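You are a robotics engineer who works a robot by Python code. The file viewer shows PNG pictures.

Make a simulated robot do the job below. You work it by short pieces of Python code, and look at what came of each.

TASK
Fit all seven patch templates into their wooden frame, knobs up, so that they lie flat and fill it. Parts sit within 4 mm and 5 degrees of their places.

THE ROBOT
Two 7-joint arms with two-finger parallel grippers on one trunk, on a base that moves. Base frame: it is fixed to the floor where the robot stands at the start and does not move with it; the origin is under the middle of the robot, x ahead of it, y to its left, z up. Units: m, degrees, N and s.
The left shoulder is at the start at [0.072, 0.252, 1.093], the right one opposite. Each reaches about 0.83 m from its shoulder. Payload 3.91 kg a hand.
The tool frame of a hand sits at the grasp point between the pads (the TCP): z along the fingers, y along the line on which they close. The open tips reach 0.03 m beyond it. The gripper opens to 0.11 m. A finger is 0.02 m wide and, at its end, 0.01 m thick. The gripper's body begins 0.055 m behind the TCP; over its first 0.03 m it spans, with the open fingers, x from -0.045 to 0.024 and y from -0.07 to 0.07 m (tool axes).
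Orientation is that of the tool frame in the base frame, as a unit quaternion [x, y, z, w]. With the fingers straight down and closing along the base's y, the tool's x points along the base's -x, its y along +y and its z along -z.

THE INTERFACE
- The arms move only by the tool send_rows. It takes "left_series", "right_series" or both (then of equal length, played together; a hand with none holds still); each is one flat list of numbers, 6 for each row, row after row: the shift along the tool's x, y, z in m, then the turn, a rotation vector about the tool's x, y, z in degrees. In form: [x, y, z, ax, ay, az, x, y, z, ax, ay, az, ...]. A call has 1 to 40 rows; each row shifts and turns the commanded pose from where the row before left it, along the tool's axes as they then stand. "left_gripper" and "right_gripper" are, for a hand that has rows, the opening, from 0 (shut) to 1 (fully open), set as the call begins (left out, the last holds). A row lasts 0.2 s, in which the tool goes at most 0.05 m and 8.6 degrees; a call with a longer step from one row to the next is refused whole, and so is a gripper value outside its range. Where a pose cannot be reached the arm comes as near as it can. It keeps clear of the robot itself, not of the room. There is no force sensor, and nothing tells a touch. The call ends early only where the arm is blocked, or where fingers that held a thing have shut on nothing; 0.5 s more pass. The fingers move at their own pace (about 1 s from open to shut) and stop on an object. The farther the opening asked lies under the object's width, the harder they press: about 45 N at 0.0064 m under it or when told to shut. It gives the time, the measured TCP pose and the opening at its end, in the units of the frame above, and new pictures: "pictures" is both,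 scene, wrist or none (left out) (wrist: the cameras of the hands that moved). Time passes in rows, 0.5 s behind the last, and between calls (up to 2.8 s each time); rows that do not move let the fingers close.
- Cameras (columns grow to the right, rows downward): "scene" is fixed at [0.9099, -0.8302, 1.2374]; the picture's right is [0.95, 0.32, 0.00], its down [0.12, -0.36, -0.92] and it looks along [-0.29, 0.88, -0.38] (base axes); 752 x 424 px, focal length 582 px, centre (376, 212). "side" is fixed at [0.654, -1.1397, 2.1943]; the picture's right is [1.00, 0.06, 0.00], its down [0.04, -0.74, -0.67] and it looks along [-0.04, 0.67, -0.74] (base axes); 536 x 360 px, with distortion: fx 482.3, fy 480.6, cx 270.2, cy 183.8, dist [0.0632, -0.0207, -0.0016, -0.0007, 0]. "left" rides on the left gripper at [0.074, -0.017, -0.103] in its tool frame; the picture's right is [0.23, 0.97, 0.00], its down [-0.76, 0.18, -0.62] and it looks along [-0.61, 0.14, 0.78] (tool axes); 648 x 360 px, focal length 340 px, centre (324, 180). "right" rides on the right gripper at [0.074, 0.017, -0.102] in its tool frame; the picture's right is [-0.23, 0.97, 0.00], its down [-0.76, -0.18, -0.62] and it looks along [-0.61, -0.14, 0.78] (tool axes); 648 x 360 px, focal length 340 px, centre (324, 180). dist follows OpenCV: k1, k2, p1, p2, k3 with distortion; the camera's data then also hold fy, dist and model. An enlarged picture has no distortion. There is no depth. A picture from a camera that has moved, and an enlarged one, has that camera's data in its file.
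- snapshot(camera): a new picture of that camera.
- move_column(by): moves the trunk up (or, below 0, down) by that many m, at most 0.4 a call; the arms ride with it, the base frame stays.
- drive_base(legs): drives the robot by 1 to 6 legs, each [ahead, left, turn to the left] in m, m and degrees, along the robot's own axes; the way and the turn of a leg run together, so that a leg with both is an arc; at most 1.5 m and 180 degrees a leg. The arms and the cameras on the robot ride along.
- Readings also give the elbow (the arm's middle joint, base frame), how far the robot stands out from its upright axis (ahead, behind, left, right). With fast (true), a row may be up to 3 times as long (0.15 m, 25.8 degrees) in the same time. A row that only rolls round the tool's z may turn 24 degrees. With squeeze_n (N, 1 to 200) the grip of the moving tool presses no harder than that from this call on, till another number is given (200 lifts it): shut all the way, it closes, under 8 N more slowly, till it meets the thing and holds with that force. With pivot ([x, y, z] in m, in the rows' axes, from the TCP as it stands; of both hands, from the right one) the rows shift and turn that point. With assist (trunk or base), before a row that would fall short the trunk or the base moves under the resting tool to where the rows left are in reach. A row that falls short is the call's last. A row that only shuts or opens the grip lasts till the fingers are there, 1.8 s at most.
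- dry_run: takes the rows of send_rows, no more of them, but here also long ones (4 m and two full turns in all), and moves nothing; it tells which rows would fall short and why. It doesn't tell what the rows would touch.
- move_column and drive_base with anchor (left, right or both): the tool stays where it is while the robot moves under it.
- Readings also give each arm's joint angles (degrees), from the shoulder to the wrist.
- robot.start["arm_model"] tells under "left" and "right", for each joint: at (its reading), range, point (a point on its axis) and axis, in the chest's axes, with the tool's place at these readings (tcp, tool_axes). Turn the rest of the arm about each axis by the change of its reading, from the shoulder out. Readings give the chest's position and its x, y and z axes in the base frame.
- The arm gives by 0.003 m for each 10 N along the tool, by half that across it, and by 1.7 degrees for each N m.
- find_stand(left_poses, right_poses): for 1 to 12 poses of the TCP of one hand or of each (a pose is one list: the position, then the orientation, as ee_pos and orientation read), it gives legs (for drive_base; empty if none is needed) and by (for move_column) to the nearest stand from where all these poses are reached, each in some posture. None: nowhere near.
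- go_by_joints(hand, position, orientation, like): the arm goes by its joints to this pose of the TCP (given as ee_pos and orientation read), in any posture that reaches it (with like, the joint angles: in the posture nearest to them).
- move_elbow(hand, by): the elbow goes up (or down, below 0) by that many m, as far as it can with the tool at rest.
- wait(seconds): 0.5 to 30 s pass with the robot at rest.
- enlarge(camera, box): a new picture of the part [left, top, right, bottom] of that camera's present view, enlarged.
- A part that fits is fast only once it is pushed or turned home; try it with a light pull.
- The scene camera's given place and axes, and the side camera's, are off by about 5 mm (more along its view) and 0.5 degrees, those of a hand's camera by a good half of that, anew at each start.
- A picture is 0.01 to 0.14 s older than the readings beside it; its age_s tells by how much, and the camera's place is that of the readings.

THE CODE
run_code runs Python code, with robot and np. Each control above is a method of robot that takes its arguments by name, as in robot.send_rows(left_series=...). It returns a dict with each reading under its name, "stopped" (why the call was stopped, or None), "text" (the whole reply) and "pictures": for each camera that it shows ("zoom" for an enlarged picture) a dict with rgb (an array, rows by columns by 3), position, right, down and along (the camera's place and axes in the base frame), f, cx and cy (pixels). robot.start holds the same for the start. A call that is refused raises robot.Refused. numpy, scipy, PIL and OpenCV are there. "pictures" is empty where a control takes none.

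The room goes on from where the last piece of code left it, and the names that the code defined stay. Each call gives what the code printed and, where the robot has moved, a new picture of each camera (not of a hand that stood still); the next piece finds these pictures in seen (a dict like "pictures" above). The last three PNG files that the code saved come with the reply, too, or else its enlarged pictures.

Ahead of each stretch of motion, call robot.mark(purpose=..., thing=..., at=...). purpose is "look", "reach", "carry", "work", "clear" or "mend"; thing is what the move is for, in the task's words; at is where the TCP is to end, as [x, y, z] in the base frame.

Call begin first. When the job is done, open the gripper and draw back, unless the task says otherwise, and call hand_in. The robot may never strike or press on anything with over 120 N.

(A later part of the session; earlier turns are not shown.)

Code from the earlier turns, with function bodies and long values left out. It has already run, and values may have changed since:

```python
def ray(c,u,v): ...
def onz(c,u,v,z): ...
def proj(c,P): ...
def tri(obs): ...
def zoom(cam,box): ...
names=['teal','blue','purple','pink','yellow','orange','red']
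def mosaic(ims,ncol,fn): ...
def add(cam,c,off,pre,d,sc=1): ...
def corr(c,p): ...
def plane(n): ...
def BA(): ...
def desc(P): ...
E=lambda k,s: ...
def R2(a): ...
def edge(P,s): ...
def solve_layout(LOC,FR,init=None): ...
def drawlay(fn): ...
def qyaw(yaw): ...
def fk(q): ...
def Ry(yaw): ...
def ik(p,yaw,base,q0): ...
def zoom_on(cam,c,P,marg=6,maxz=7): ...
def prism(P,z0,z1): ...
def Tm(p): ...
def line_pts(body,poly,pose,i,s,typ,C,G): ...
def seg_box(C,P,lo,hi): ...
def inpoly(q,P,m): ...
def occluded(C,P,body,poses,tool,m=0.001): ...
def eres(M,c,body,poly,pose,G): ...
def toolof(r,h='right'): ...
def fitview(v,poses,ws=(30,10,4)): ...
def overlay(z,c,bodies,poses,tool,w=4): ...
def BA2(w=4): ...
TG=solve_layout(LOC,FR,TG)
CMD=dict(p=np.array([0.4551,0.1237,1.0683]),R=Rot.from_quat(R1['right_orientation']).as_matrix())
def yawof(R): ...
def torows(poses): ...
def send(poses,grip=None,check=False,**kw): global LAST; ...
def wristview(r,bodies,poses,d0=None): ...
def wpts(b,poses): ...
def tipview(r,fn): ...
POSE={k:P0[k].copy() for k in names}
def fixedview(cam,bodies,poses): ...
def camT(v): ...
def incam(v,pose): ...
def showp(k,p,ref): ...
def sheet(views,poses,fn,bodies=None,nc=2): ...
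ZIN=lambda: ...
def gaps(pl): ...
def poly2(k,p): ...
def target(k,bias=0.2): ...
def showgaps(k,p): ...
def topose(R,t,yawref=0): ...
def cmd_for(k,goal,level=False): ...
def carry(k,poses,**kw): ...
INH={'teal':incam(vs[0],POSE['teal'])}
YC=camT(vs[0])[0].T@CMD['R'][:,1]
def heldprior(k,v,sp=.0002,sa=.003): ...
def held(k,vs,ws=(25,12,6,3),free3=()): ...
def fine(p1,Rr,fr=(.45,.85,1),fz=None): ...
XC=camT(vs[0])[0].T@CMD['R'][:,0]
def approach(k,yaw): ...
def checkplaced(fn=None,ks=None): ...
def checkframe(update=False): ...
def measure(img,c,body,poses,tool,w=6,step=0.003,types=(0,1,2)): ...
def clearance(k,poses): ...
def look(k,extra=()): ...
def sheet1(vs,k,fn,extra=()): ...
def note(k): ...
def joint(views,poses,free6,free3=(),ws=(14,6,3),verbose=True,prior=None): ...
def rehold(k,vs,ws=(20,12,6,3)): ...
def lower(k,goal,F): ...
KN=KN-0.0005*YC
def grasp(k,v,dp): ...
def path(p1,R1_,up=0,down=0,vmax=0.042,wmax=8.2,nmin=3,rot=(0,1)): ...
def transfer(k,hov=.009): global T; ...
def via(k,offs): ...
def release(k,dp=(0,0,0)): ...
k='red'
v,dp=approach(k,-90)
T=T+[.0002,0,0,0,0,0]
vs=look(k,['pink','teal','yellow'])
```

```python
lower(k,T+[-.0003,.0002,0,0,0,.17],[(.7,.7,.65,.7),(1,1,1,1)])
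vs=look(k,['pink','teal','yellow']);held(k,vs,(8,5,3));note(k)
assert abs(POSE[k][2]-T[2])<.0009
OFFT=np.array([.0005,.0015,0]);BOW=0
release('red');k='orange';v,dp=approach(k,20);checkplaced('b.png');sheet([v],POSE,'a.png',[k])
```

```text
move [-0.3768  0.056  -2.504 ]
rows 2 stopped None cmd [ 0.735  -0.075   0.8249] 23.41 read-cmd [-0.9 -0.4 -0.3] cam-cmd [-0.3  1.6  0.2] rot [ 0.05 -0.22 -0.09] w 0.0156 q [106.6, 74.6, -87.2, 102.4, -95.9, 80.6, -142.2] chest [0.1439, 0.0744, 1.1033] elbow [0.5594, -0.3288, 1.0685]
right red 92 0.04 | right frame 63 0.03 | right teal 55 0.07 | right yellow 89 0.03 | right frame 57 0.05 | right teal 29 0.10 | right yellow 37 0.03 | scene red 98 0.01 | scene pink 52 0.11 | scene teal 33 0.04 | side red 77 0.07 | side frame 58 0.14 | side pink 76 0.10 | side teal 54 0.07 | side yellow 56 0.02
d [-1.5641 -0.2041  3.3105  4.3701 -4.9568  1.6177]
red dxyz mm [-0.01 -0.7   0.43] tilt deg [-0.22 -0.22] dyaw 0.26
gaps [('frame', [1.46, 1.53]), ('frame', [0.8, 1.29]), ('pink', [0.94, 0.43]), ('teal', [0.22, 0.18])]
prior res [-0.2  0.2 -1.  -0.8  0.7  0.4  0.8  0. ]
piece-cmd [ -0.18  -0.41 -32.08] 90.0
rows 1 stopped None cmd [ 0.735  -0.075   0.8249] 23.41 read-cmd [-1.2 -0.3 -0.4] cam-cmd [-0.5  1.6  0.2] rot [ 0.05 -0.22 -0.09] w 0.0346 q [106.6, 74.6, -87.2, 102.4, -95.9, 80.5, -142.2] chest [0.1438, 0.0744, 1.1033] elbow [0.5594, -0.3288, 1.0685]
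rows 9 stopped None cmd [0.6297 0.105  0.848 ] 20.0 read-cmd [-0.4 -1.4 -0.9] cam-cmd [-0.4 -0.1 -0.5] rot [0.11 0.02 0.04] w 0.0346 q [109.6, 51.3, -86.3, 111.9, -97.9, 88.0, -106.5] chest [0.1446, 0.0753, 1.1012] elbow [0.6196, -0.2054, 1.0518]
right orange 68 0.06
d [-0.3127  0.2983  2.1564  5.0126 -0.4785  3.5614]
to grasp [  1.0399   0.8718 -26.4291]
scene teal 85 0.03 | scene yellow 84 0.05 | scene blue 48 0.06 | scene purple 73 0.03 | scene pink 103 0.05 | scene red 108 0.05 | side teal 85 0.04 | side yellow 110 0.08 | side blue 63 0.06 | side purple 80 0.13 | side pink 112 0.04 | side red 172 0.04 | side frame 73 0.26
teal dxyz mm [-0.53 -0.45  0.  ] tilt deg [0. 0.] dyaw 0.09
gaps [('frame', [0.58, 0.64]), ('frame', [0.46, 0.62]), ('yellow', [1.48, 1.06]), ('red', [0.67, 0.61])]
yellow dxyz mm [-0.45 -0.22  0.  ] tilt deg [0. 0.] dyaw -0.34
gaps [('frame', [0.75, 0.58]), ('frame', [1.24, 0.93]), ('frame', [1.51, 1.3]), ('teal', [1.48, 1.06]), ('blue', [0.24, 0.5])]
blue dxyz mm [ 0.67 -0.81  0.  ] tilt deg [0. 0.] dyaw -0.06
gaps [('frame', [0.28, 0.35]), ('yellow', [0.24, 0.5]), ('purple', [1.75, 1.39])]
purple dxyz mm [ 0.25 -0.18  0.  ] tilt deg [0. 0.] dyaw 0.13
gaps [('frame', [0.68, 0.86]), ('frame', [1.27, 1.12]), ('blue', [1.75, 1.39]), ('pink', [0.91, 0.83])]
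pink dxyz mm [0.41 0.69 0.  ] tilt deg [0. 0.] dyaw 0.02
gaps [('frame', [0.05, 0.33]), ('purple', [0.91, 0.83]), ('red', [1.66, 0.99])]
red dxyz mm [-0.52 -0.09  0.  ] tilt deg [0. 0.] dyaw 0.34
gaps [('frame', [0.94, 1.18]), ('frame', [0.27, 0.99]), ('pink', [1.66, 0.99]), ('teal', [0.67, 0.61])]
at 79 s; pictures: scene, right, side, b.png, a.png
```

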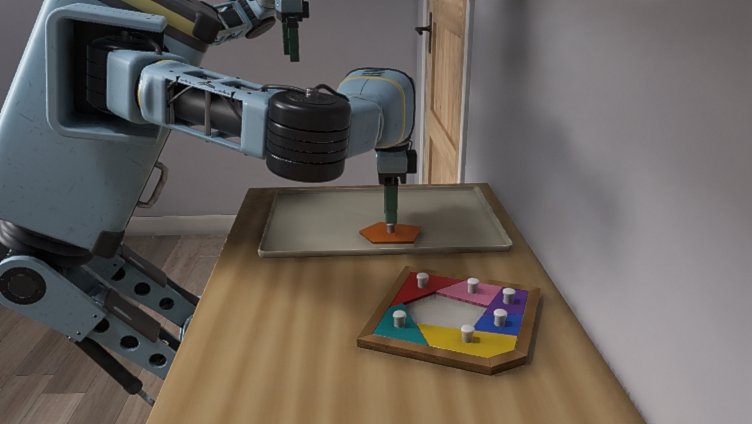

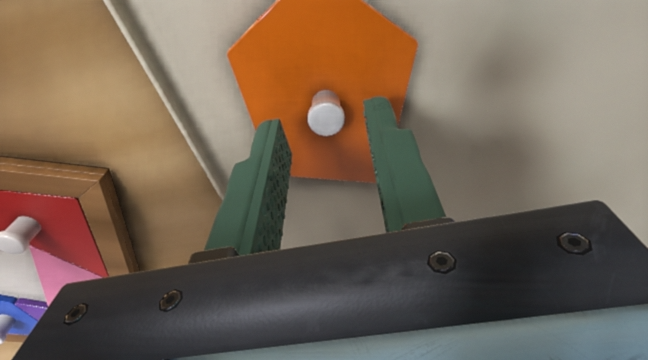

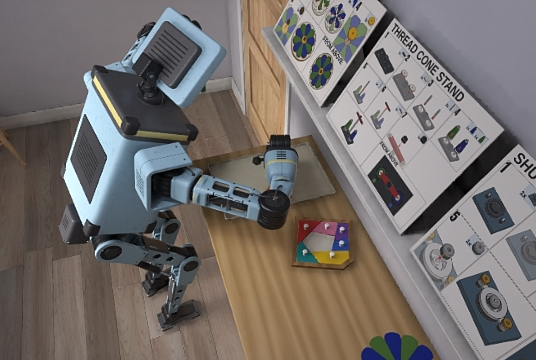

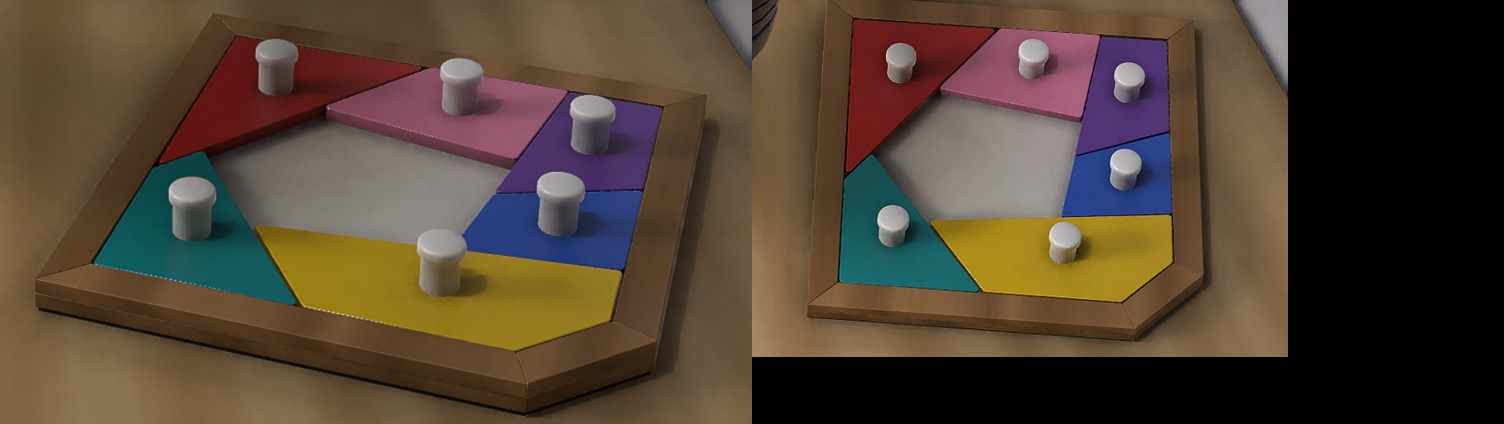

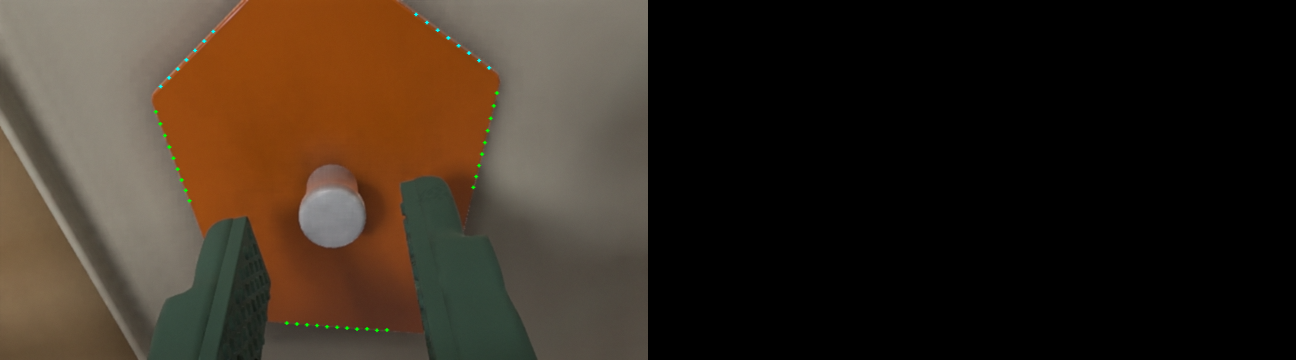

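```python
vs=grasp(k,v,dp+[-.0003,-.0002,.0002]);assert .013<LAST['right_width']<.018
OFFF=np.array([.0012,.001,.0003])
def transfer(k,hov=.009):
    global T
    T=target(k,0);showgaps(k,T)
    ih=(INH[k][1]-KN)@np.c_[XC,YC,np.cross(XC,YC)]
    _,Rr=cmd_for(k,T);p1=T[:3]+[0,0,hov]-OFFF-Rr@(ih+[0,0,.0336])
    ps=path(p1+[0,0,.006],Rr,up=.07,down=.07,rot=(.08,.85))+[(p1+[0,0,.0015],Rr),(p1,Rr)]
    cl=clearance(k,ps);print('clearance',cl);assert cl[0]>.008
    d=robot.dry_run(right_series=torows(ps));assert 'every row' in d['text'],d['text']
    robot.mark(purpose='carry',thing=k+' patch template',at=[float(x) for x in p1-[0,0,hov]])
    carry(k,ps);POSE[k][:3]=T[:3]+[0,0,hov]
EX=['pink','teal','yellow','red','blue','purple']
transfer(k);vs=look(k,EX);rehold(k,vs,(25,12,6,3));note(k);sheet1(vs,k,'a.png',EX)
```

```text
rows 4 stopped None cmd [0.6305 0.1057 0.8218] 20.0 read-cmd [-0.9 -1.1  0. ] cam-cmd [-1.1 -0.3 -1.1] rot [0.11 0.02 0.04] w 0.0346 q [107.0, 50.7, -87.5, 110.5, -100.6, 85.5, -107.0] chest [0.1447, 0.0753, 1.1012] elbow [0.6186, -0.2034, 1.0402]
rows 1 stopped None cmd [0.6305 0.1057 0.8218] 20.0 read-cmd [-0.7 -1.3  0. ] cam-cmd [-0.9 -0.5 -1.1] rot [0.11 0.02 0.04] w 0.0157 q [106.9, 50.7, -87.5, 110.5, -100.7, 85.5, -107.0] chest [0.1446, 0.0753, 1.1012] elbow [0.6186, -0.2034, 1.0402]
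right orange 77 0.05 | scene orange 114 0.03
d [ 0.1044  0.9203  2.9937  4.3771 -1.1841  4.2421]
orange dxyz mm [0.   0.25 0.  ] tilt deg [0. 0.] dyaw -0.01
in hand [ 0.282   0.5134 -0.4469]
target orange off nominal [ 0.23  0.35 -0.02] least gap of all 0.05
gaps [('teal', [2.1, 1.76]), ('yellow', [0.84, 1.27]), ('blue', [1.42, 1.59]), ('pink', [1.12, 1.1]), ('red', [1.11, 0.93]), ('purple', [1.26, 1.15])]
clearance (np.float64(0.013867521962197813), 'red')
rows 13 stopped None cmd [ 0.7798 -0.1309  0.8343] 6.65 read-cmd [ 1.2 -2.  -0.3] cam-cmd [ 0.2 -1.4 -1.1] rot [ 0.11  0.12 -0.11] w 0.0157 q [107.9, 77.0, -86.8, 91.8, -92.9, 81.3, -138.6] chest [0.1447, 0.0753, 1.1009] elbow [0.5552, -0.3396, 1.072]
right orange 65 0.09 | right pink 51 0.10 | right teal 48 0.26 | right yellow 53 0.02 | right red 61 0.05 | right pink 51 0.09 | right teal 30 0.23 | right yellow 47 0.04 | right red 40 0.05 | scene orange 110 0.05 | scene pink 23 0.15 | scene teal 30 0.26 | scene yellow 42 0.02 | scene red 16 0.03 | scene blue 17 0.16 | scene purple 18 0.03 | side orange 74 0.06 | side frame 56 0.19 | side pink 7 0.10 | side teal 83 0.07 | side yellow 102 0.04 | side red 22 0.05 | side blue 51 0.13 | side purple 48 0.19
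d [ 1.3212 -0.3226  2.4907  1.8888 -3.3702  0.1792]
orange dxyz mm [-1.   -0.81  8.49] tilt deg [0.21 0.52] dyaw -0.09
gaps [('teal', [0.87, 0.44]), ('yellow', [0.18, 0.49]), ('blue', [2.2, 2.43]), ('pink', [2.06, 2.17]), ('red', [0.86, 0.59]), ('purple', [2.04, 1.9])]
prior res [-0.9  1.3 -1.4  2.7  1.6  1.5  2.5  4.5]
in hand [ 0.3055  0.3415 -0.8288]
piece-cmd [ -0.14   0.66 -33.36] 339.9
at 85 s; pictures: scene, right, side, a.png
```

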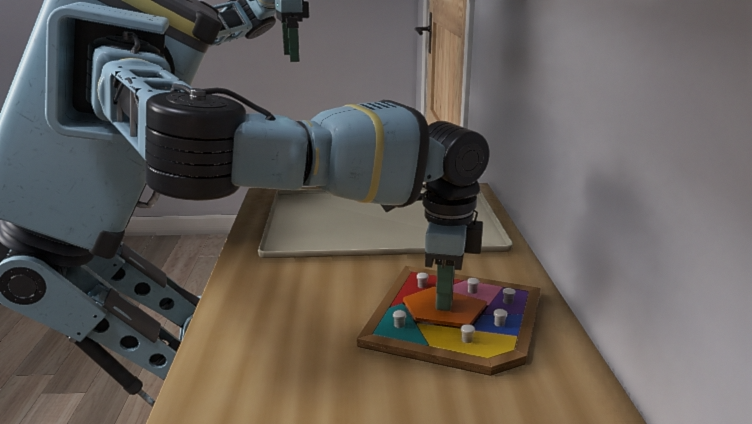

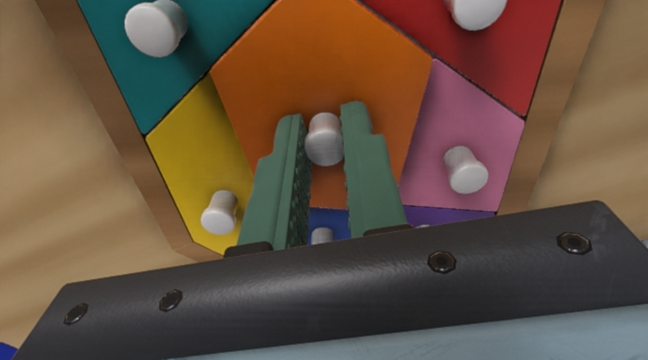

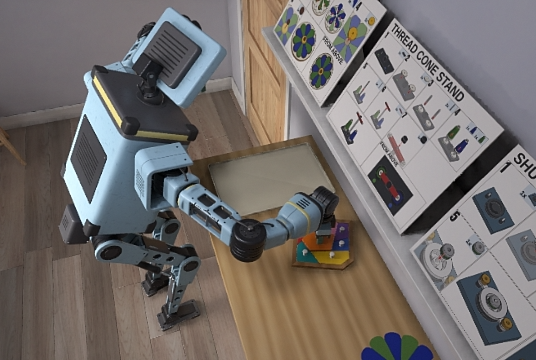

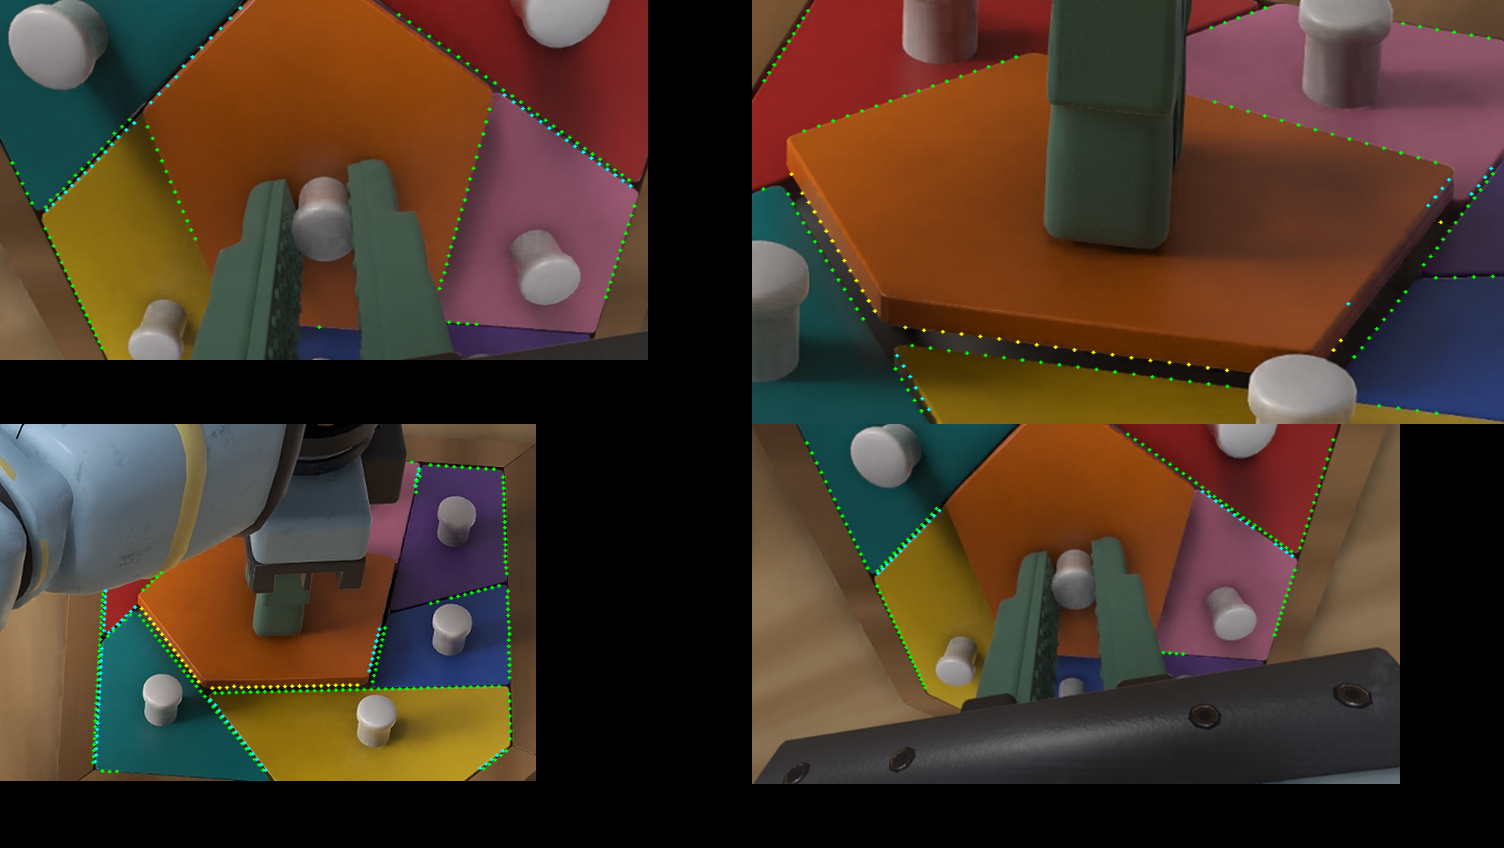

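```python
lower(k,T+[-.0004,-.0003,.0025,0,0,-.09],[(.8,.8,.12,1),(1,1,.42,1),(1,1,.8,1),(1,1,1,1)])
vs=look(k,EX);held(k,vs,(10,6,3));note(k);sheet1(vs,k,'a.png',EX)
```

```text
move [ 0.6021  0.5128 -5.9899]
rows 4 stopped None cmd [ 0.7804 -0.1304  0.8283] 6.65 read-cmd [-0.  -1.2 -0.1] cam-cmd [0.8 0.  0. ] rot [ 0.11  0.12 -0.11] w 0.0157 q [107.4, 76.6, -86.9, 91.4, -93.1, 80.6, -138.6] chest [0.1448, 0.0753, 1.1009] elbow [0.5572, -0.3352, 1.0692]
right orange 79 0.12 | right pink 39 0.17 | right teal 67 0.05 | right yellow 52 0.07 | right red 48 0.06 | right pink 29 0.19 | right teal 46 0.17 | right yellow 44 0.07 | right red 24 0.05 | scene orange 77 0.04 | scene pink 5 0.06 | scene teal 41 0.14 | scene yellow 49 0.04 | scene red 10 0.01 | scene blue 17 0.13 | scene purple 16 0.01 | side orange 40 0.12 | side frame 85 0.18 | side pink 8 0.05 | side teal 85 0.02 | side yellow 106 0.11 | side red 21 0.05 | side blue 51 0.10 | side purple 49 0.16
d [ 1.2299 -1.0545  2.8863 -1.9935 -4.893   1.3183]
orange dxyz mm [-0.11  0.65  2.96] tilt deg [0.21 0.47] dyaw -0.19
gaps [('teal', [2.48, 1.97]), ('yellow', [1.61, 1.81]), ('blue', [1.62, 1.92]), ('pink', [0.4, 0.65]), ('red', [0.68, 0.32]), ('purple', [1.46, 1.27])]
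prior res [-0.3 -0.5 -0.5  0.3  0.4  0.1 -0.  -0.6]
piece-cmd [  0.15   1.62 -32.91] 339.8
at 86 s; pictures: scene, right, side, a.png
```

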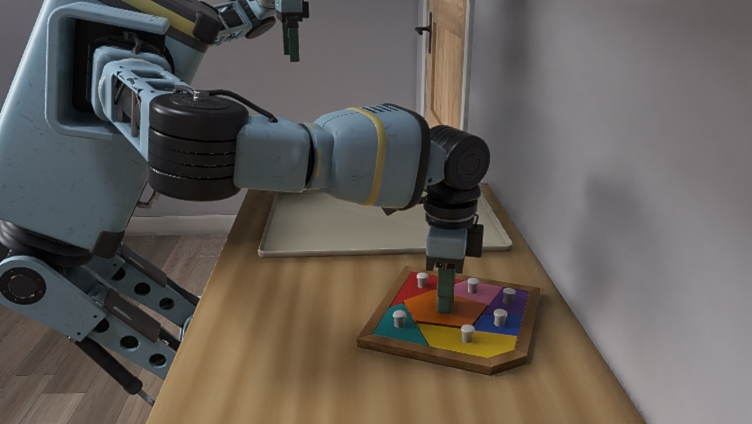

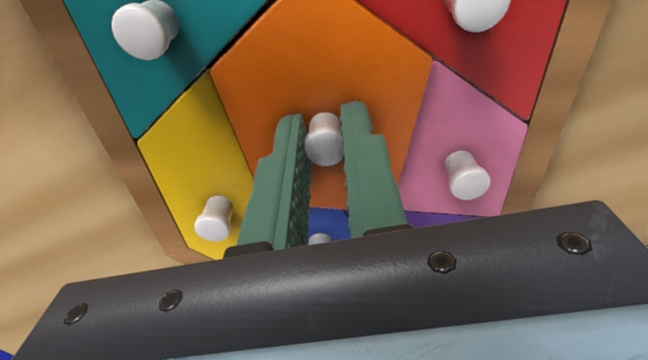

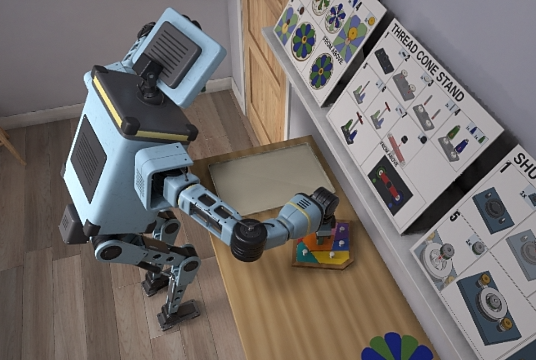

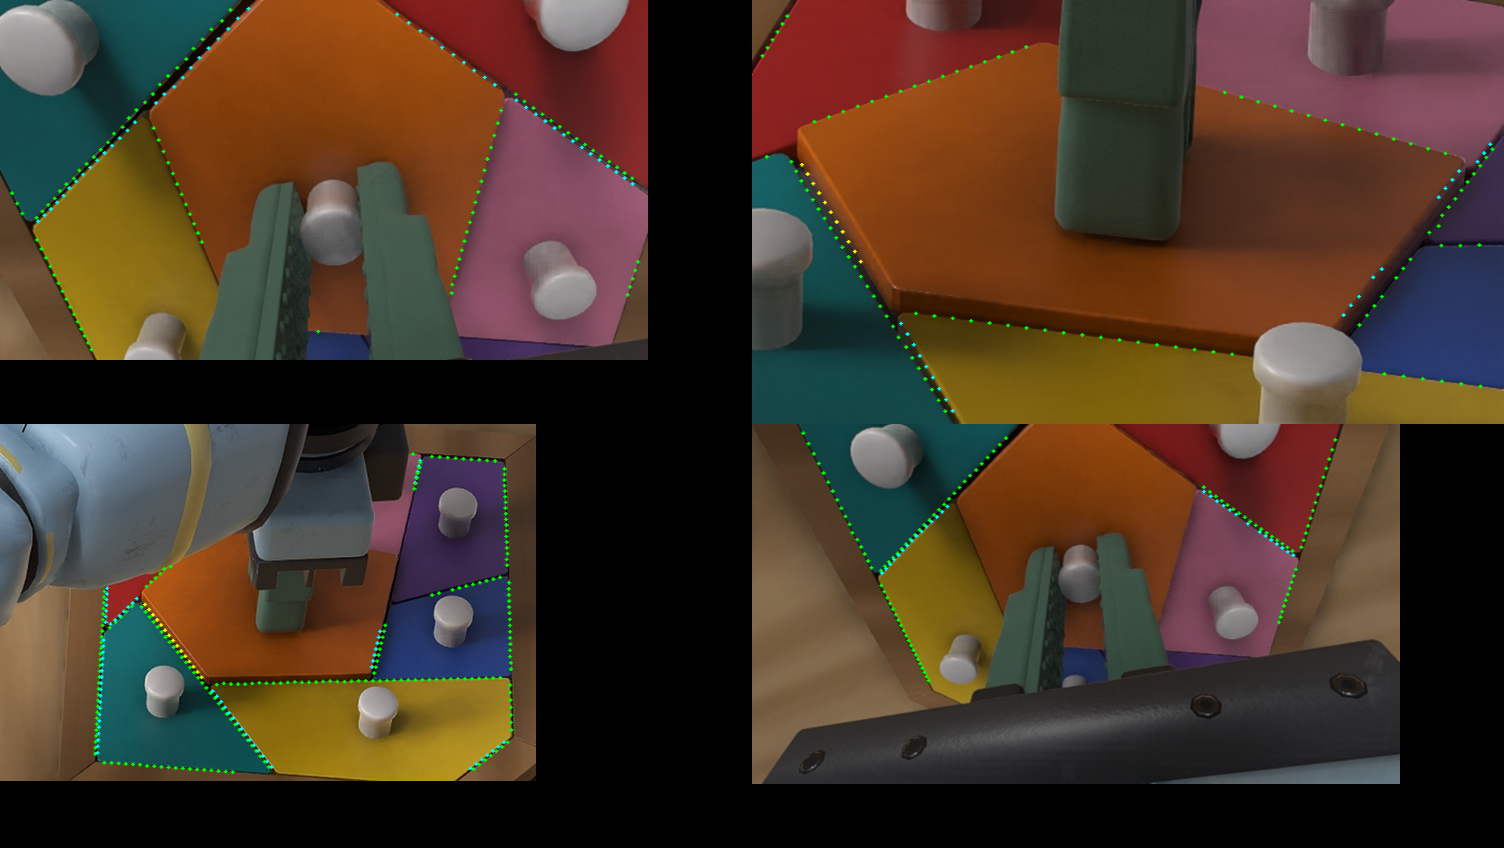

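```python
lower(k,T+[-.0001,.0003,0,0,0,-.19],[(.7,.7,.65,.7),(1,1,1,1)])
vs=look(k,EX);held(k,vs,(8,5,3));note(k)
assert abs(POSE[k][2]-T[2])<.0009
release('orange')
ps=path([0.62,0.0,0.98],CMD['R'],up=.09,down=0)
d=robot.dry_run(right_series=torows(ps));assert 'every row' in d['text'],d['text']
robot.mark(purpose='clear',thing='wooden frame with the seven patch templates',at=[0.62,0.0,0.98])
send(ps)
vs=checkplaced('b.png')
Q={n:POSE[n].copy() for n in names};joint(vs,Q,names,ws=(4,3),verbose=False)
for n in names: showp(n,Q[n],np.r_[TG[n][:2],ZIN(),0,0,TG[n][2]])
mosaic([zoom('scene',[u-52,v-29.3,u+52,v+29.3])['rgb'] for u,v in [(420,292),(500,298),(400,335),(490,345)]],2,'a.png')
```

```text
move [ 0.0101 -0.3538 -2.9562]
rows 2 stopped None cmd [ 0.7804 -0.1308  0.8253] 6.65 read-cmd [-0.4 -1.3 -0.1] cam-cmd [-1.   1.1  0.4] rot [ 0.11  0.12 -0.11] w 0.0157 q [107.1, 76.6, -87.0, 91.3, -93.1, 80.2, -138.6] chest [0.1448, 0.0753, 1.1009] elbow [0.5546, -0.3371, 1.0702]
right orange 81 0.05 | right pink 69 0.05 | right teal 69 0.08 | right yellow 69 0.03 | right red 62 0.08 | right pink 58 0.07 | right teal 46 0.16 | right yellow 62 0.04 | right red 37 0.14 | scene orange 92 0.08 | scene pink 4 0.06 | scene teal 42 0.02 | scene yellow 52 0.04 | scene red 7 0.02 | scene blue 17 0.05 | scene purple 17 0.03 | side orange 42 0.10 | side frame 88 0.17 | side pink 10 0.08 | side teal 85 0.02 | side yellow 107 0.07 | side red 25 0.07 | side blue 48 0.11 | side purple 50 0.17
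d [-0.5112  0.299   3.9924  2.7944 -0.9575  0.4567]
orange dxyz mm [-0.46 -0.02  0.24] tilt deg [0.28 0.36] dyaw -0.04
gaps [('teal', [1.73, 1.35]), ('yellow', [0.89, 1.27]), ('blue', [1.86, 2.05]), ('pink', [1.21, 1.25]), ('red', [0.77, 0.55]), ('purple', [1.7, 1.58])]
prior res [ 0.1 -0.3 -0.5 -0.8  0.2  0.   0.8 -1.8]
piece-cmd [ -0.22   1.3  -32.66] 339.95
rows 1 stopped None cmd [ 0.7804 -0.1308  0.8253] 6.65 read-cmd [-0.4 -1.3 -0.1] cam-cmd [-1.   1.1  0.4] rot [ 0.11  0.12 -0.11] w 0.0335 q [107.1, 76.6, -87.0, 91.3, -93.1, 80.2, -138.6] chest [0.1447, 0.0754, 1.1009] elbow [0.5546, -0.3371, 1.0702]
rows 9 stopped None cmd [0.62 0.   0.98] 6.65 read-cmd [-0.5  0.5 -0.7] cam-cmd [-0.5  1.5 -1.2] rot [ 0.01 -0.23  0.01] w 0.0335 q [120.7, 68.8, -76.0, 123.7, -81.9, 101.8, -97.8] chest [0.1435, 0.0744, 1.1037] elbow [0.5812, -0.2976, 1.1011]
scene teal 85 0.03 | scene yellow 84 0.08 | scene blue 48 0.03 | scene purple 73 0.01 | scene pink 66 0.05 | scene red 79 0.01 | scene orange 108 0.11 | side teal 85 0.09 | side yellow 110 0.08 | side blue 63 0.04 | side purple 80 0.11 | side pink 75 0.14 | side red 152 0.04 | side orange 112 0.07 | side frame 136 0.23
teal dxyz mm [-0.52 -0.43  0.  ] tilt deg [0. 0.] dyaw 0.07
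gaps [('frame', [0.61, 0.65]), ('frame', [0.48, 0.62]), ('yellow', [1.51, 1.07]), ('orange', [1.8, 1.38]), ('red', [0.81, 0.76])]
yellow dxyz mm [-0.46 -0.19  0.  ] tilt deg [0. 0.] dyaw -0.38
gaps [('frame', [0.81, 0.58]), ('frame', [1.26, 0.92]), ('frame', [1.52, 1.29]), ('teal', [1.51, 1.07]), ('orange', [0.89, 1.25]), ('blue', [0.34, 0.45])]
blue dxyz mm [ 0.59 -0.8   0.  ] tilt deg [0. 0.] dyaw -0.24
gaps [('frame', [0.43, 0.32]), ('yellow', [0.34, 0.45]), ('orange', [1.75, 1.86]), ('purple', [1.83, 1.38])]
purple dxyz mm [ 0.23 -0.18  0.  ] tilt deg [0. 0.] dyaw 0.04
gaps [('frame', [0.74, 0.82]), ('frame', [1.3, 1.09]), ('blue', [1.83, 1.38]), ('pink', [0.86, 0.78]), ('orange', [1.55, 1.44])]
pink dxyz mm [0.5  0.96 0.  ] tilt deg [0. 0.] dyaw -0.07
gaps [('frame', [-0.16, 0.03]), ('purple', [0.86, 0.78]), ('orange', [1.47, 1.46]), ('red', [1.62, 0.91])]
red dxyz mm [-0.53  0.05  0.  ] tilt deg [0. 0.] dyaw 0.3
gaps [('frame', [0.84, 1.02]), ('frame', [0.29, 0.92]), ('pink', [1.62, 0.91]), ('orange', [0.88, 0.65]), ('teal', [0.81, 0.76])]
orange dxyz mm [-0.18  0.39  0.  ] tilt deg [0. 0.] dyaw -0.11
gaps [('teal', [1.8, 1.38]), ('yellow', [0.89, 1.25]), ('blue', [1.75, 1.86]), ('pink', [1.47, 1.46]), ('red', [0.88, 0.65]), ('purple', [1.55, 1.44])]
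teal dxyz mm [-0.45 -1.22  0.5 ] tilt deg [ 0.29 -0.63] dyaw 0.01
blue dxyz mm [ 0.54 -1.11 -0.09] tilt deg [1.15 0.26] dyaw -0.37
purple dxyz mm [ 0.22 -0.4   0.16] tilt deg [ 0.08 -0.22] dyaw -0.01
pink dxyz mm [0.32 0.16 0.2 ] tilt deg [0.9  0.35] dyaw -0.11
yellow dxyz mm [-0.34 -0.49  0.08] tilt deg [ 0.57 -0.03] dyaw -0.46
orange dxyz mm [-0.17 -0.03  0.31] tilt deg [0.19 0.07] dyaw -0.11
red dxyz mm [-0.53 -0.19  0.11] tilt deg [ 0.13 -0.2 ] dyaw 0.22
at 89 s; pictures: scene, right, side, b.png, a.png
```

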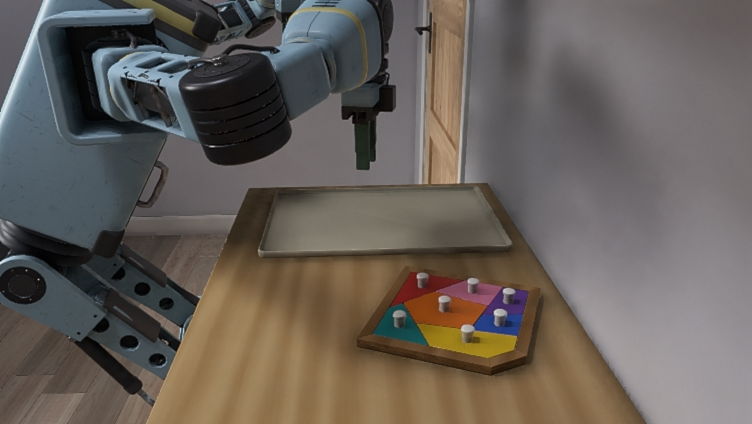

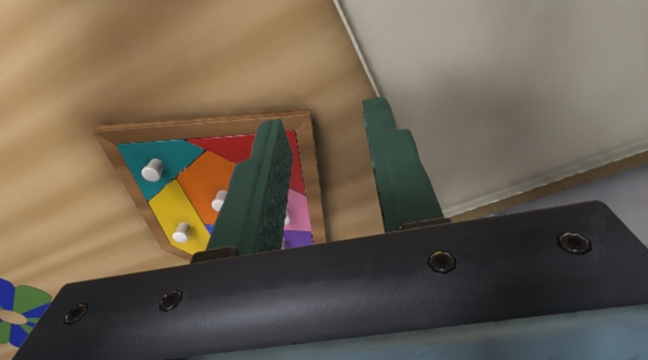

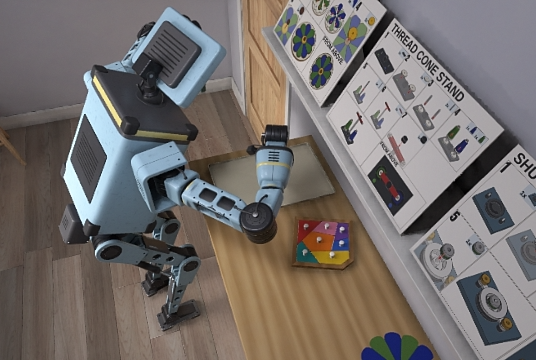

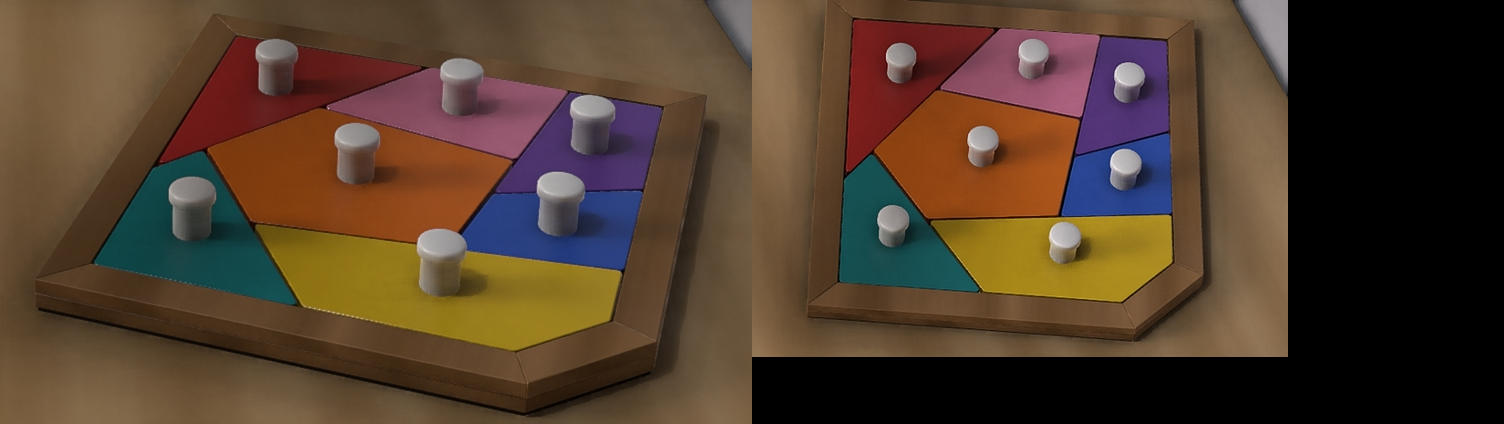

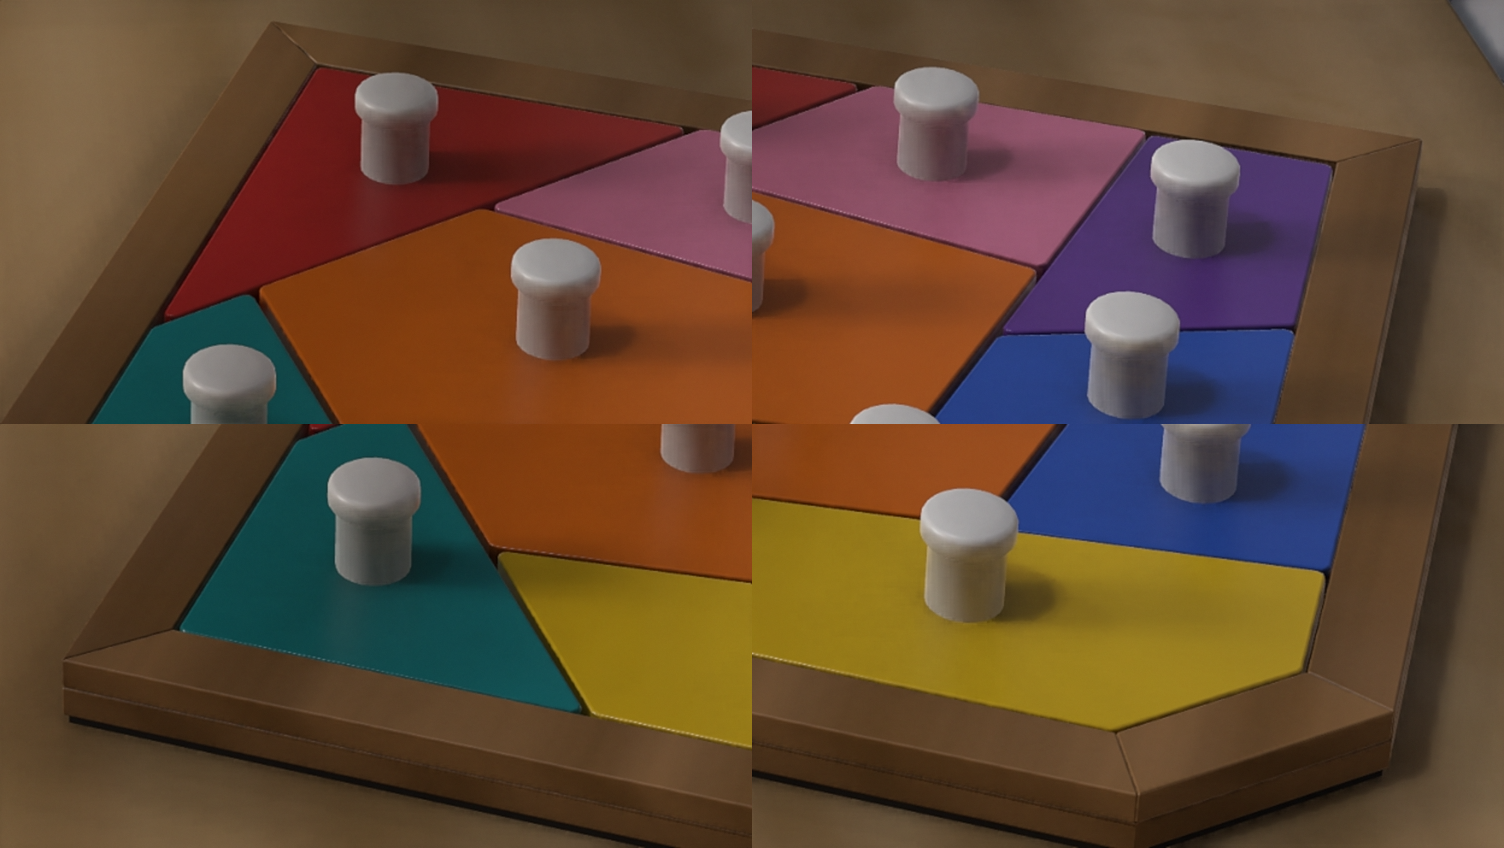

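Request:
hand_in()

```text
Handed in.
```

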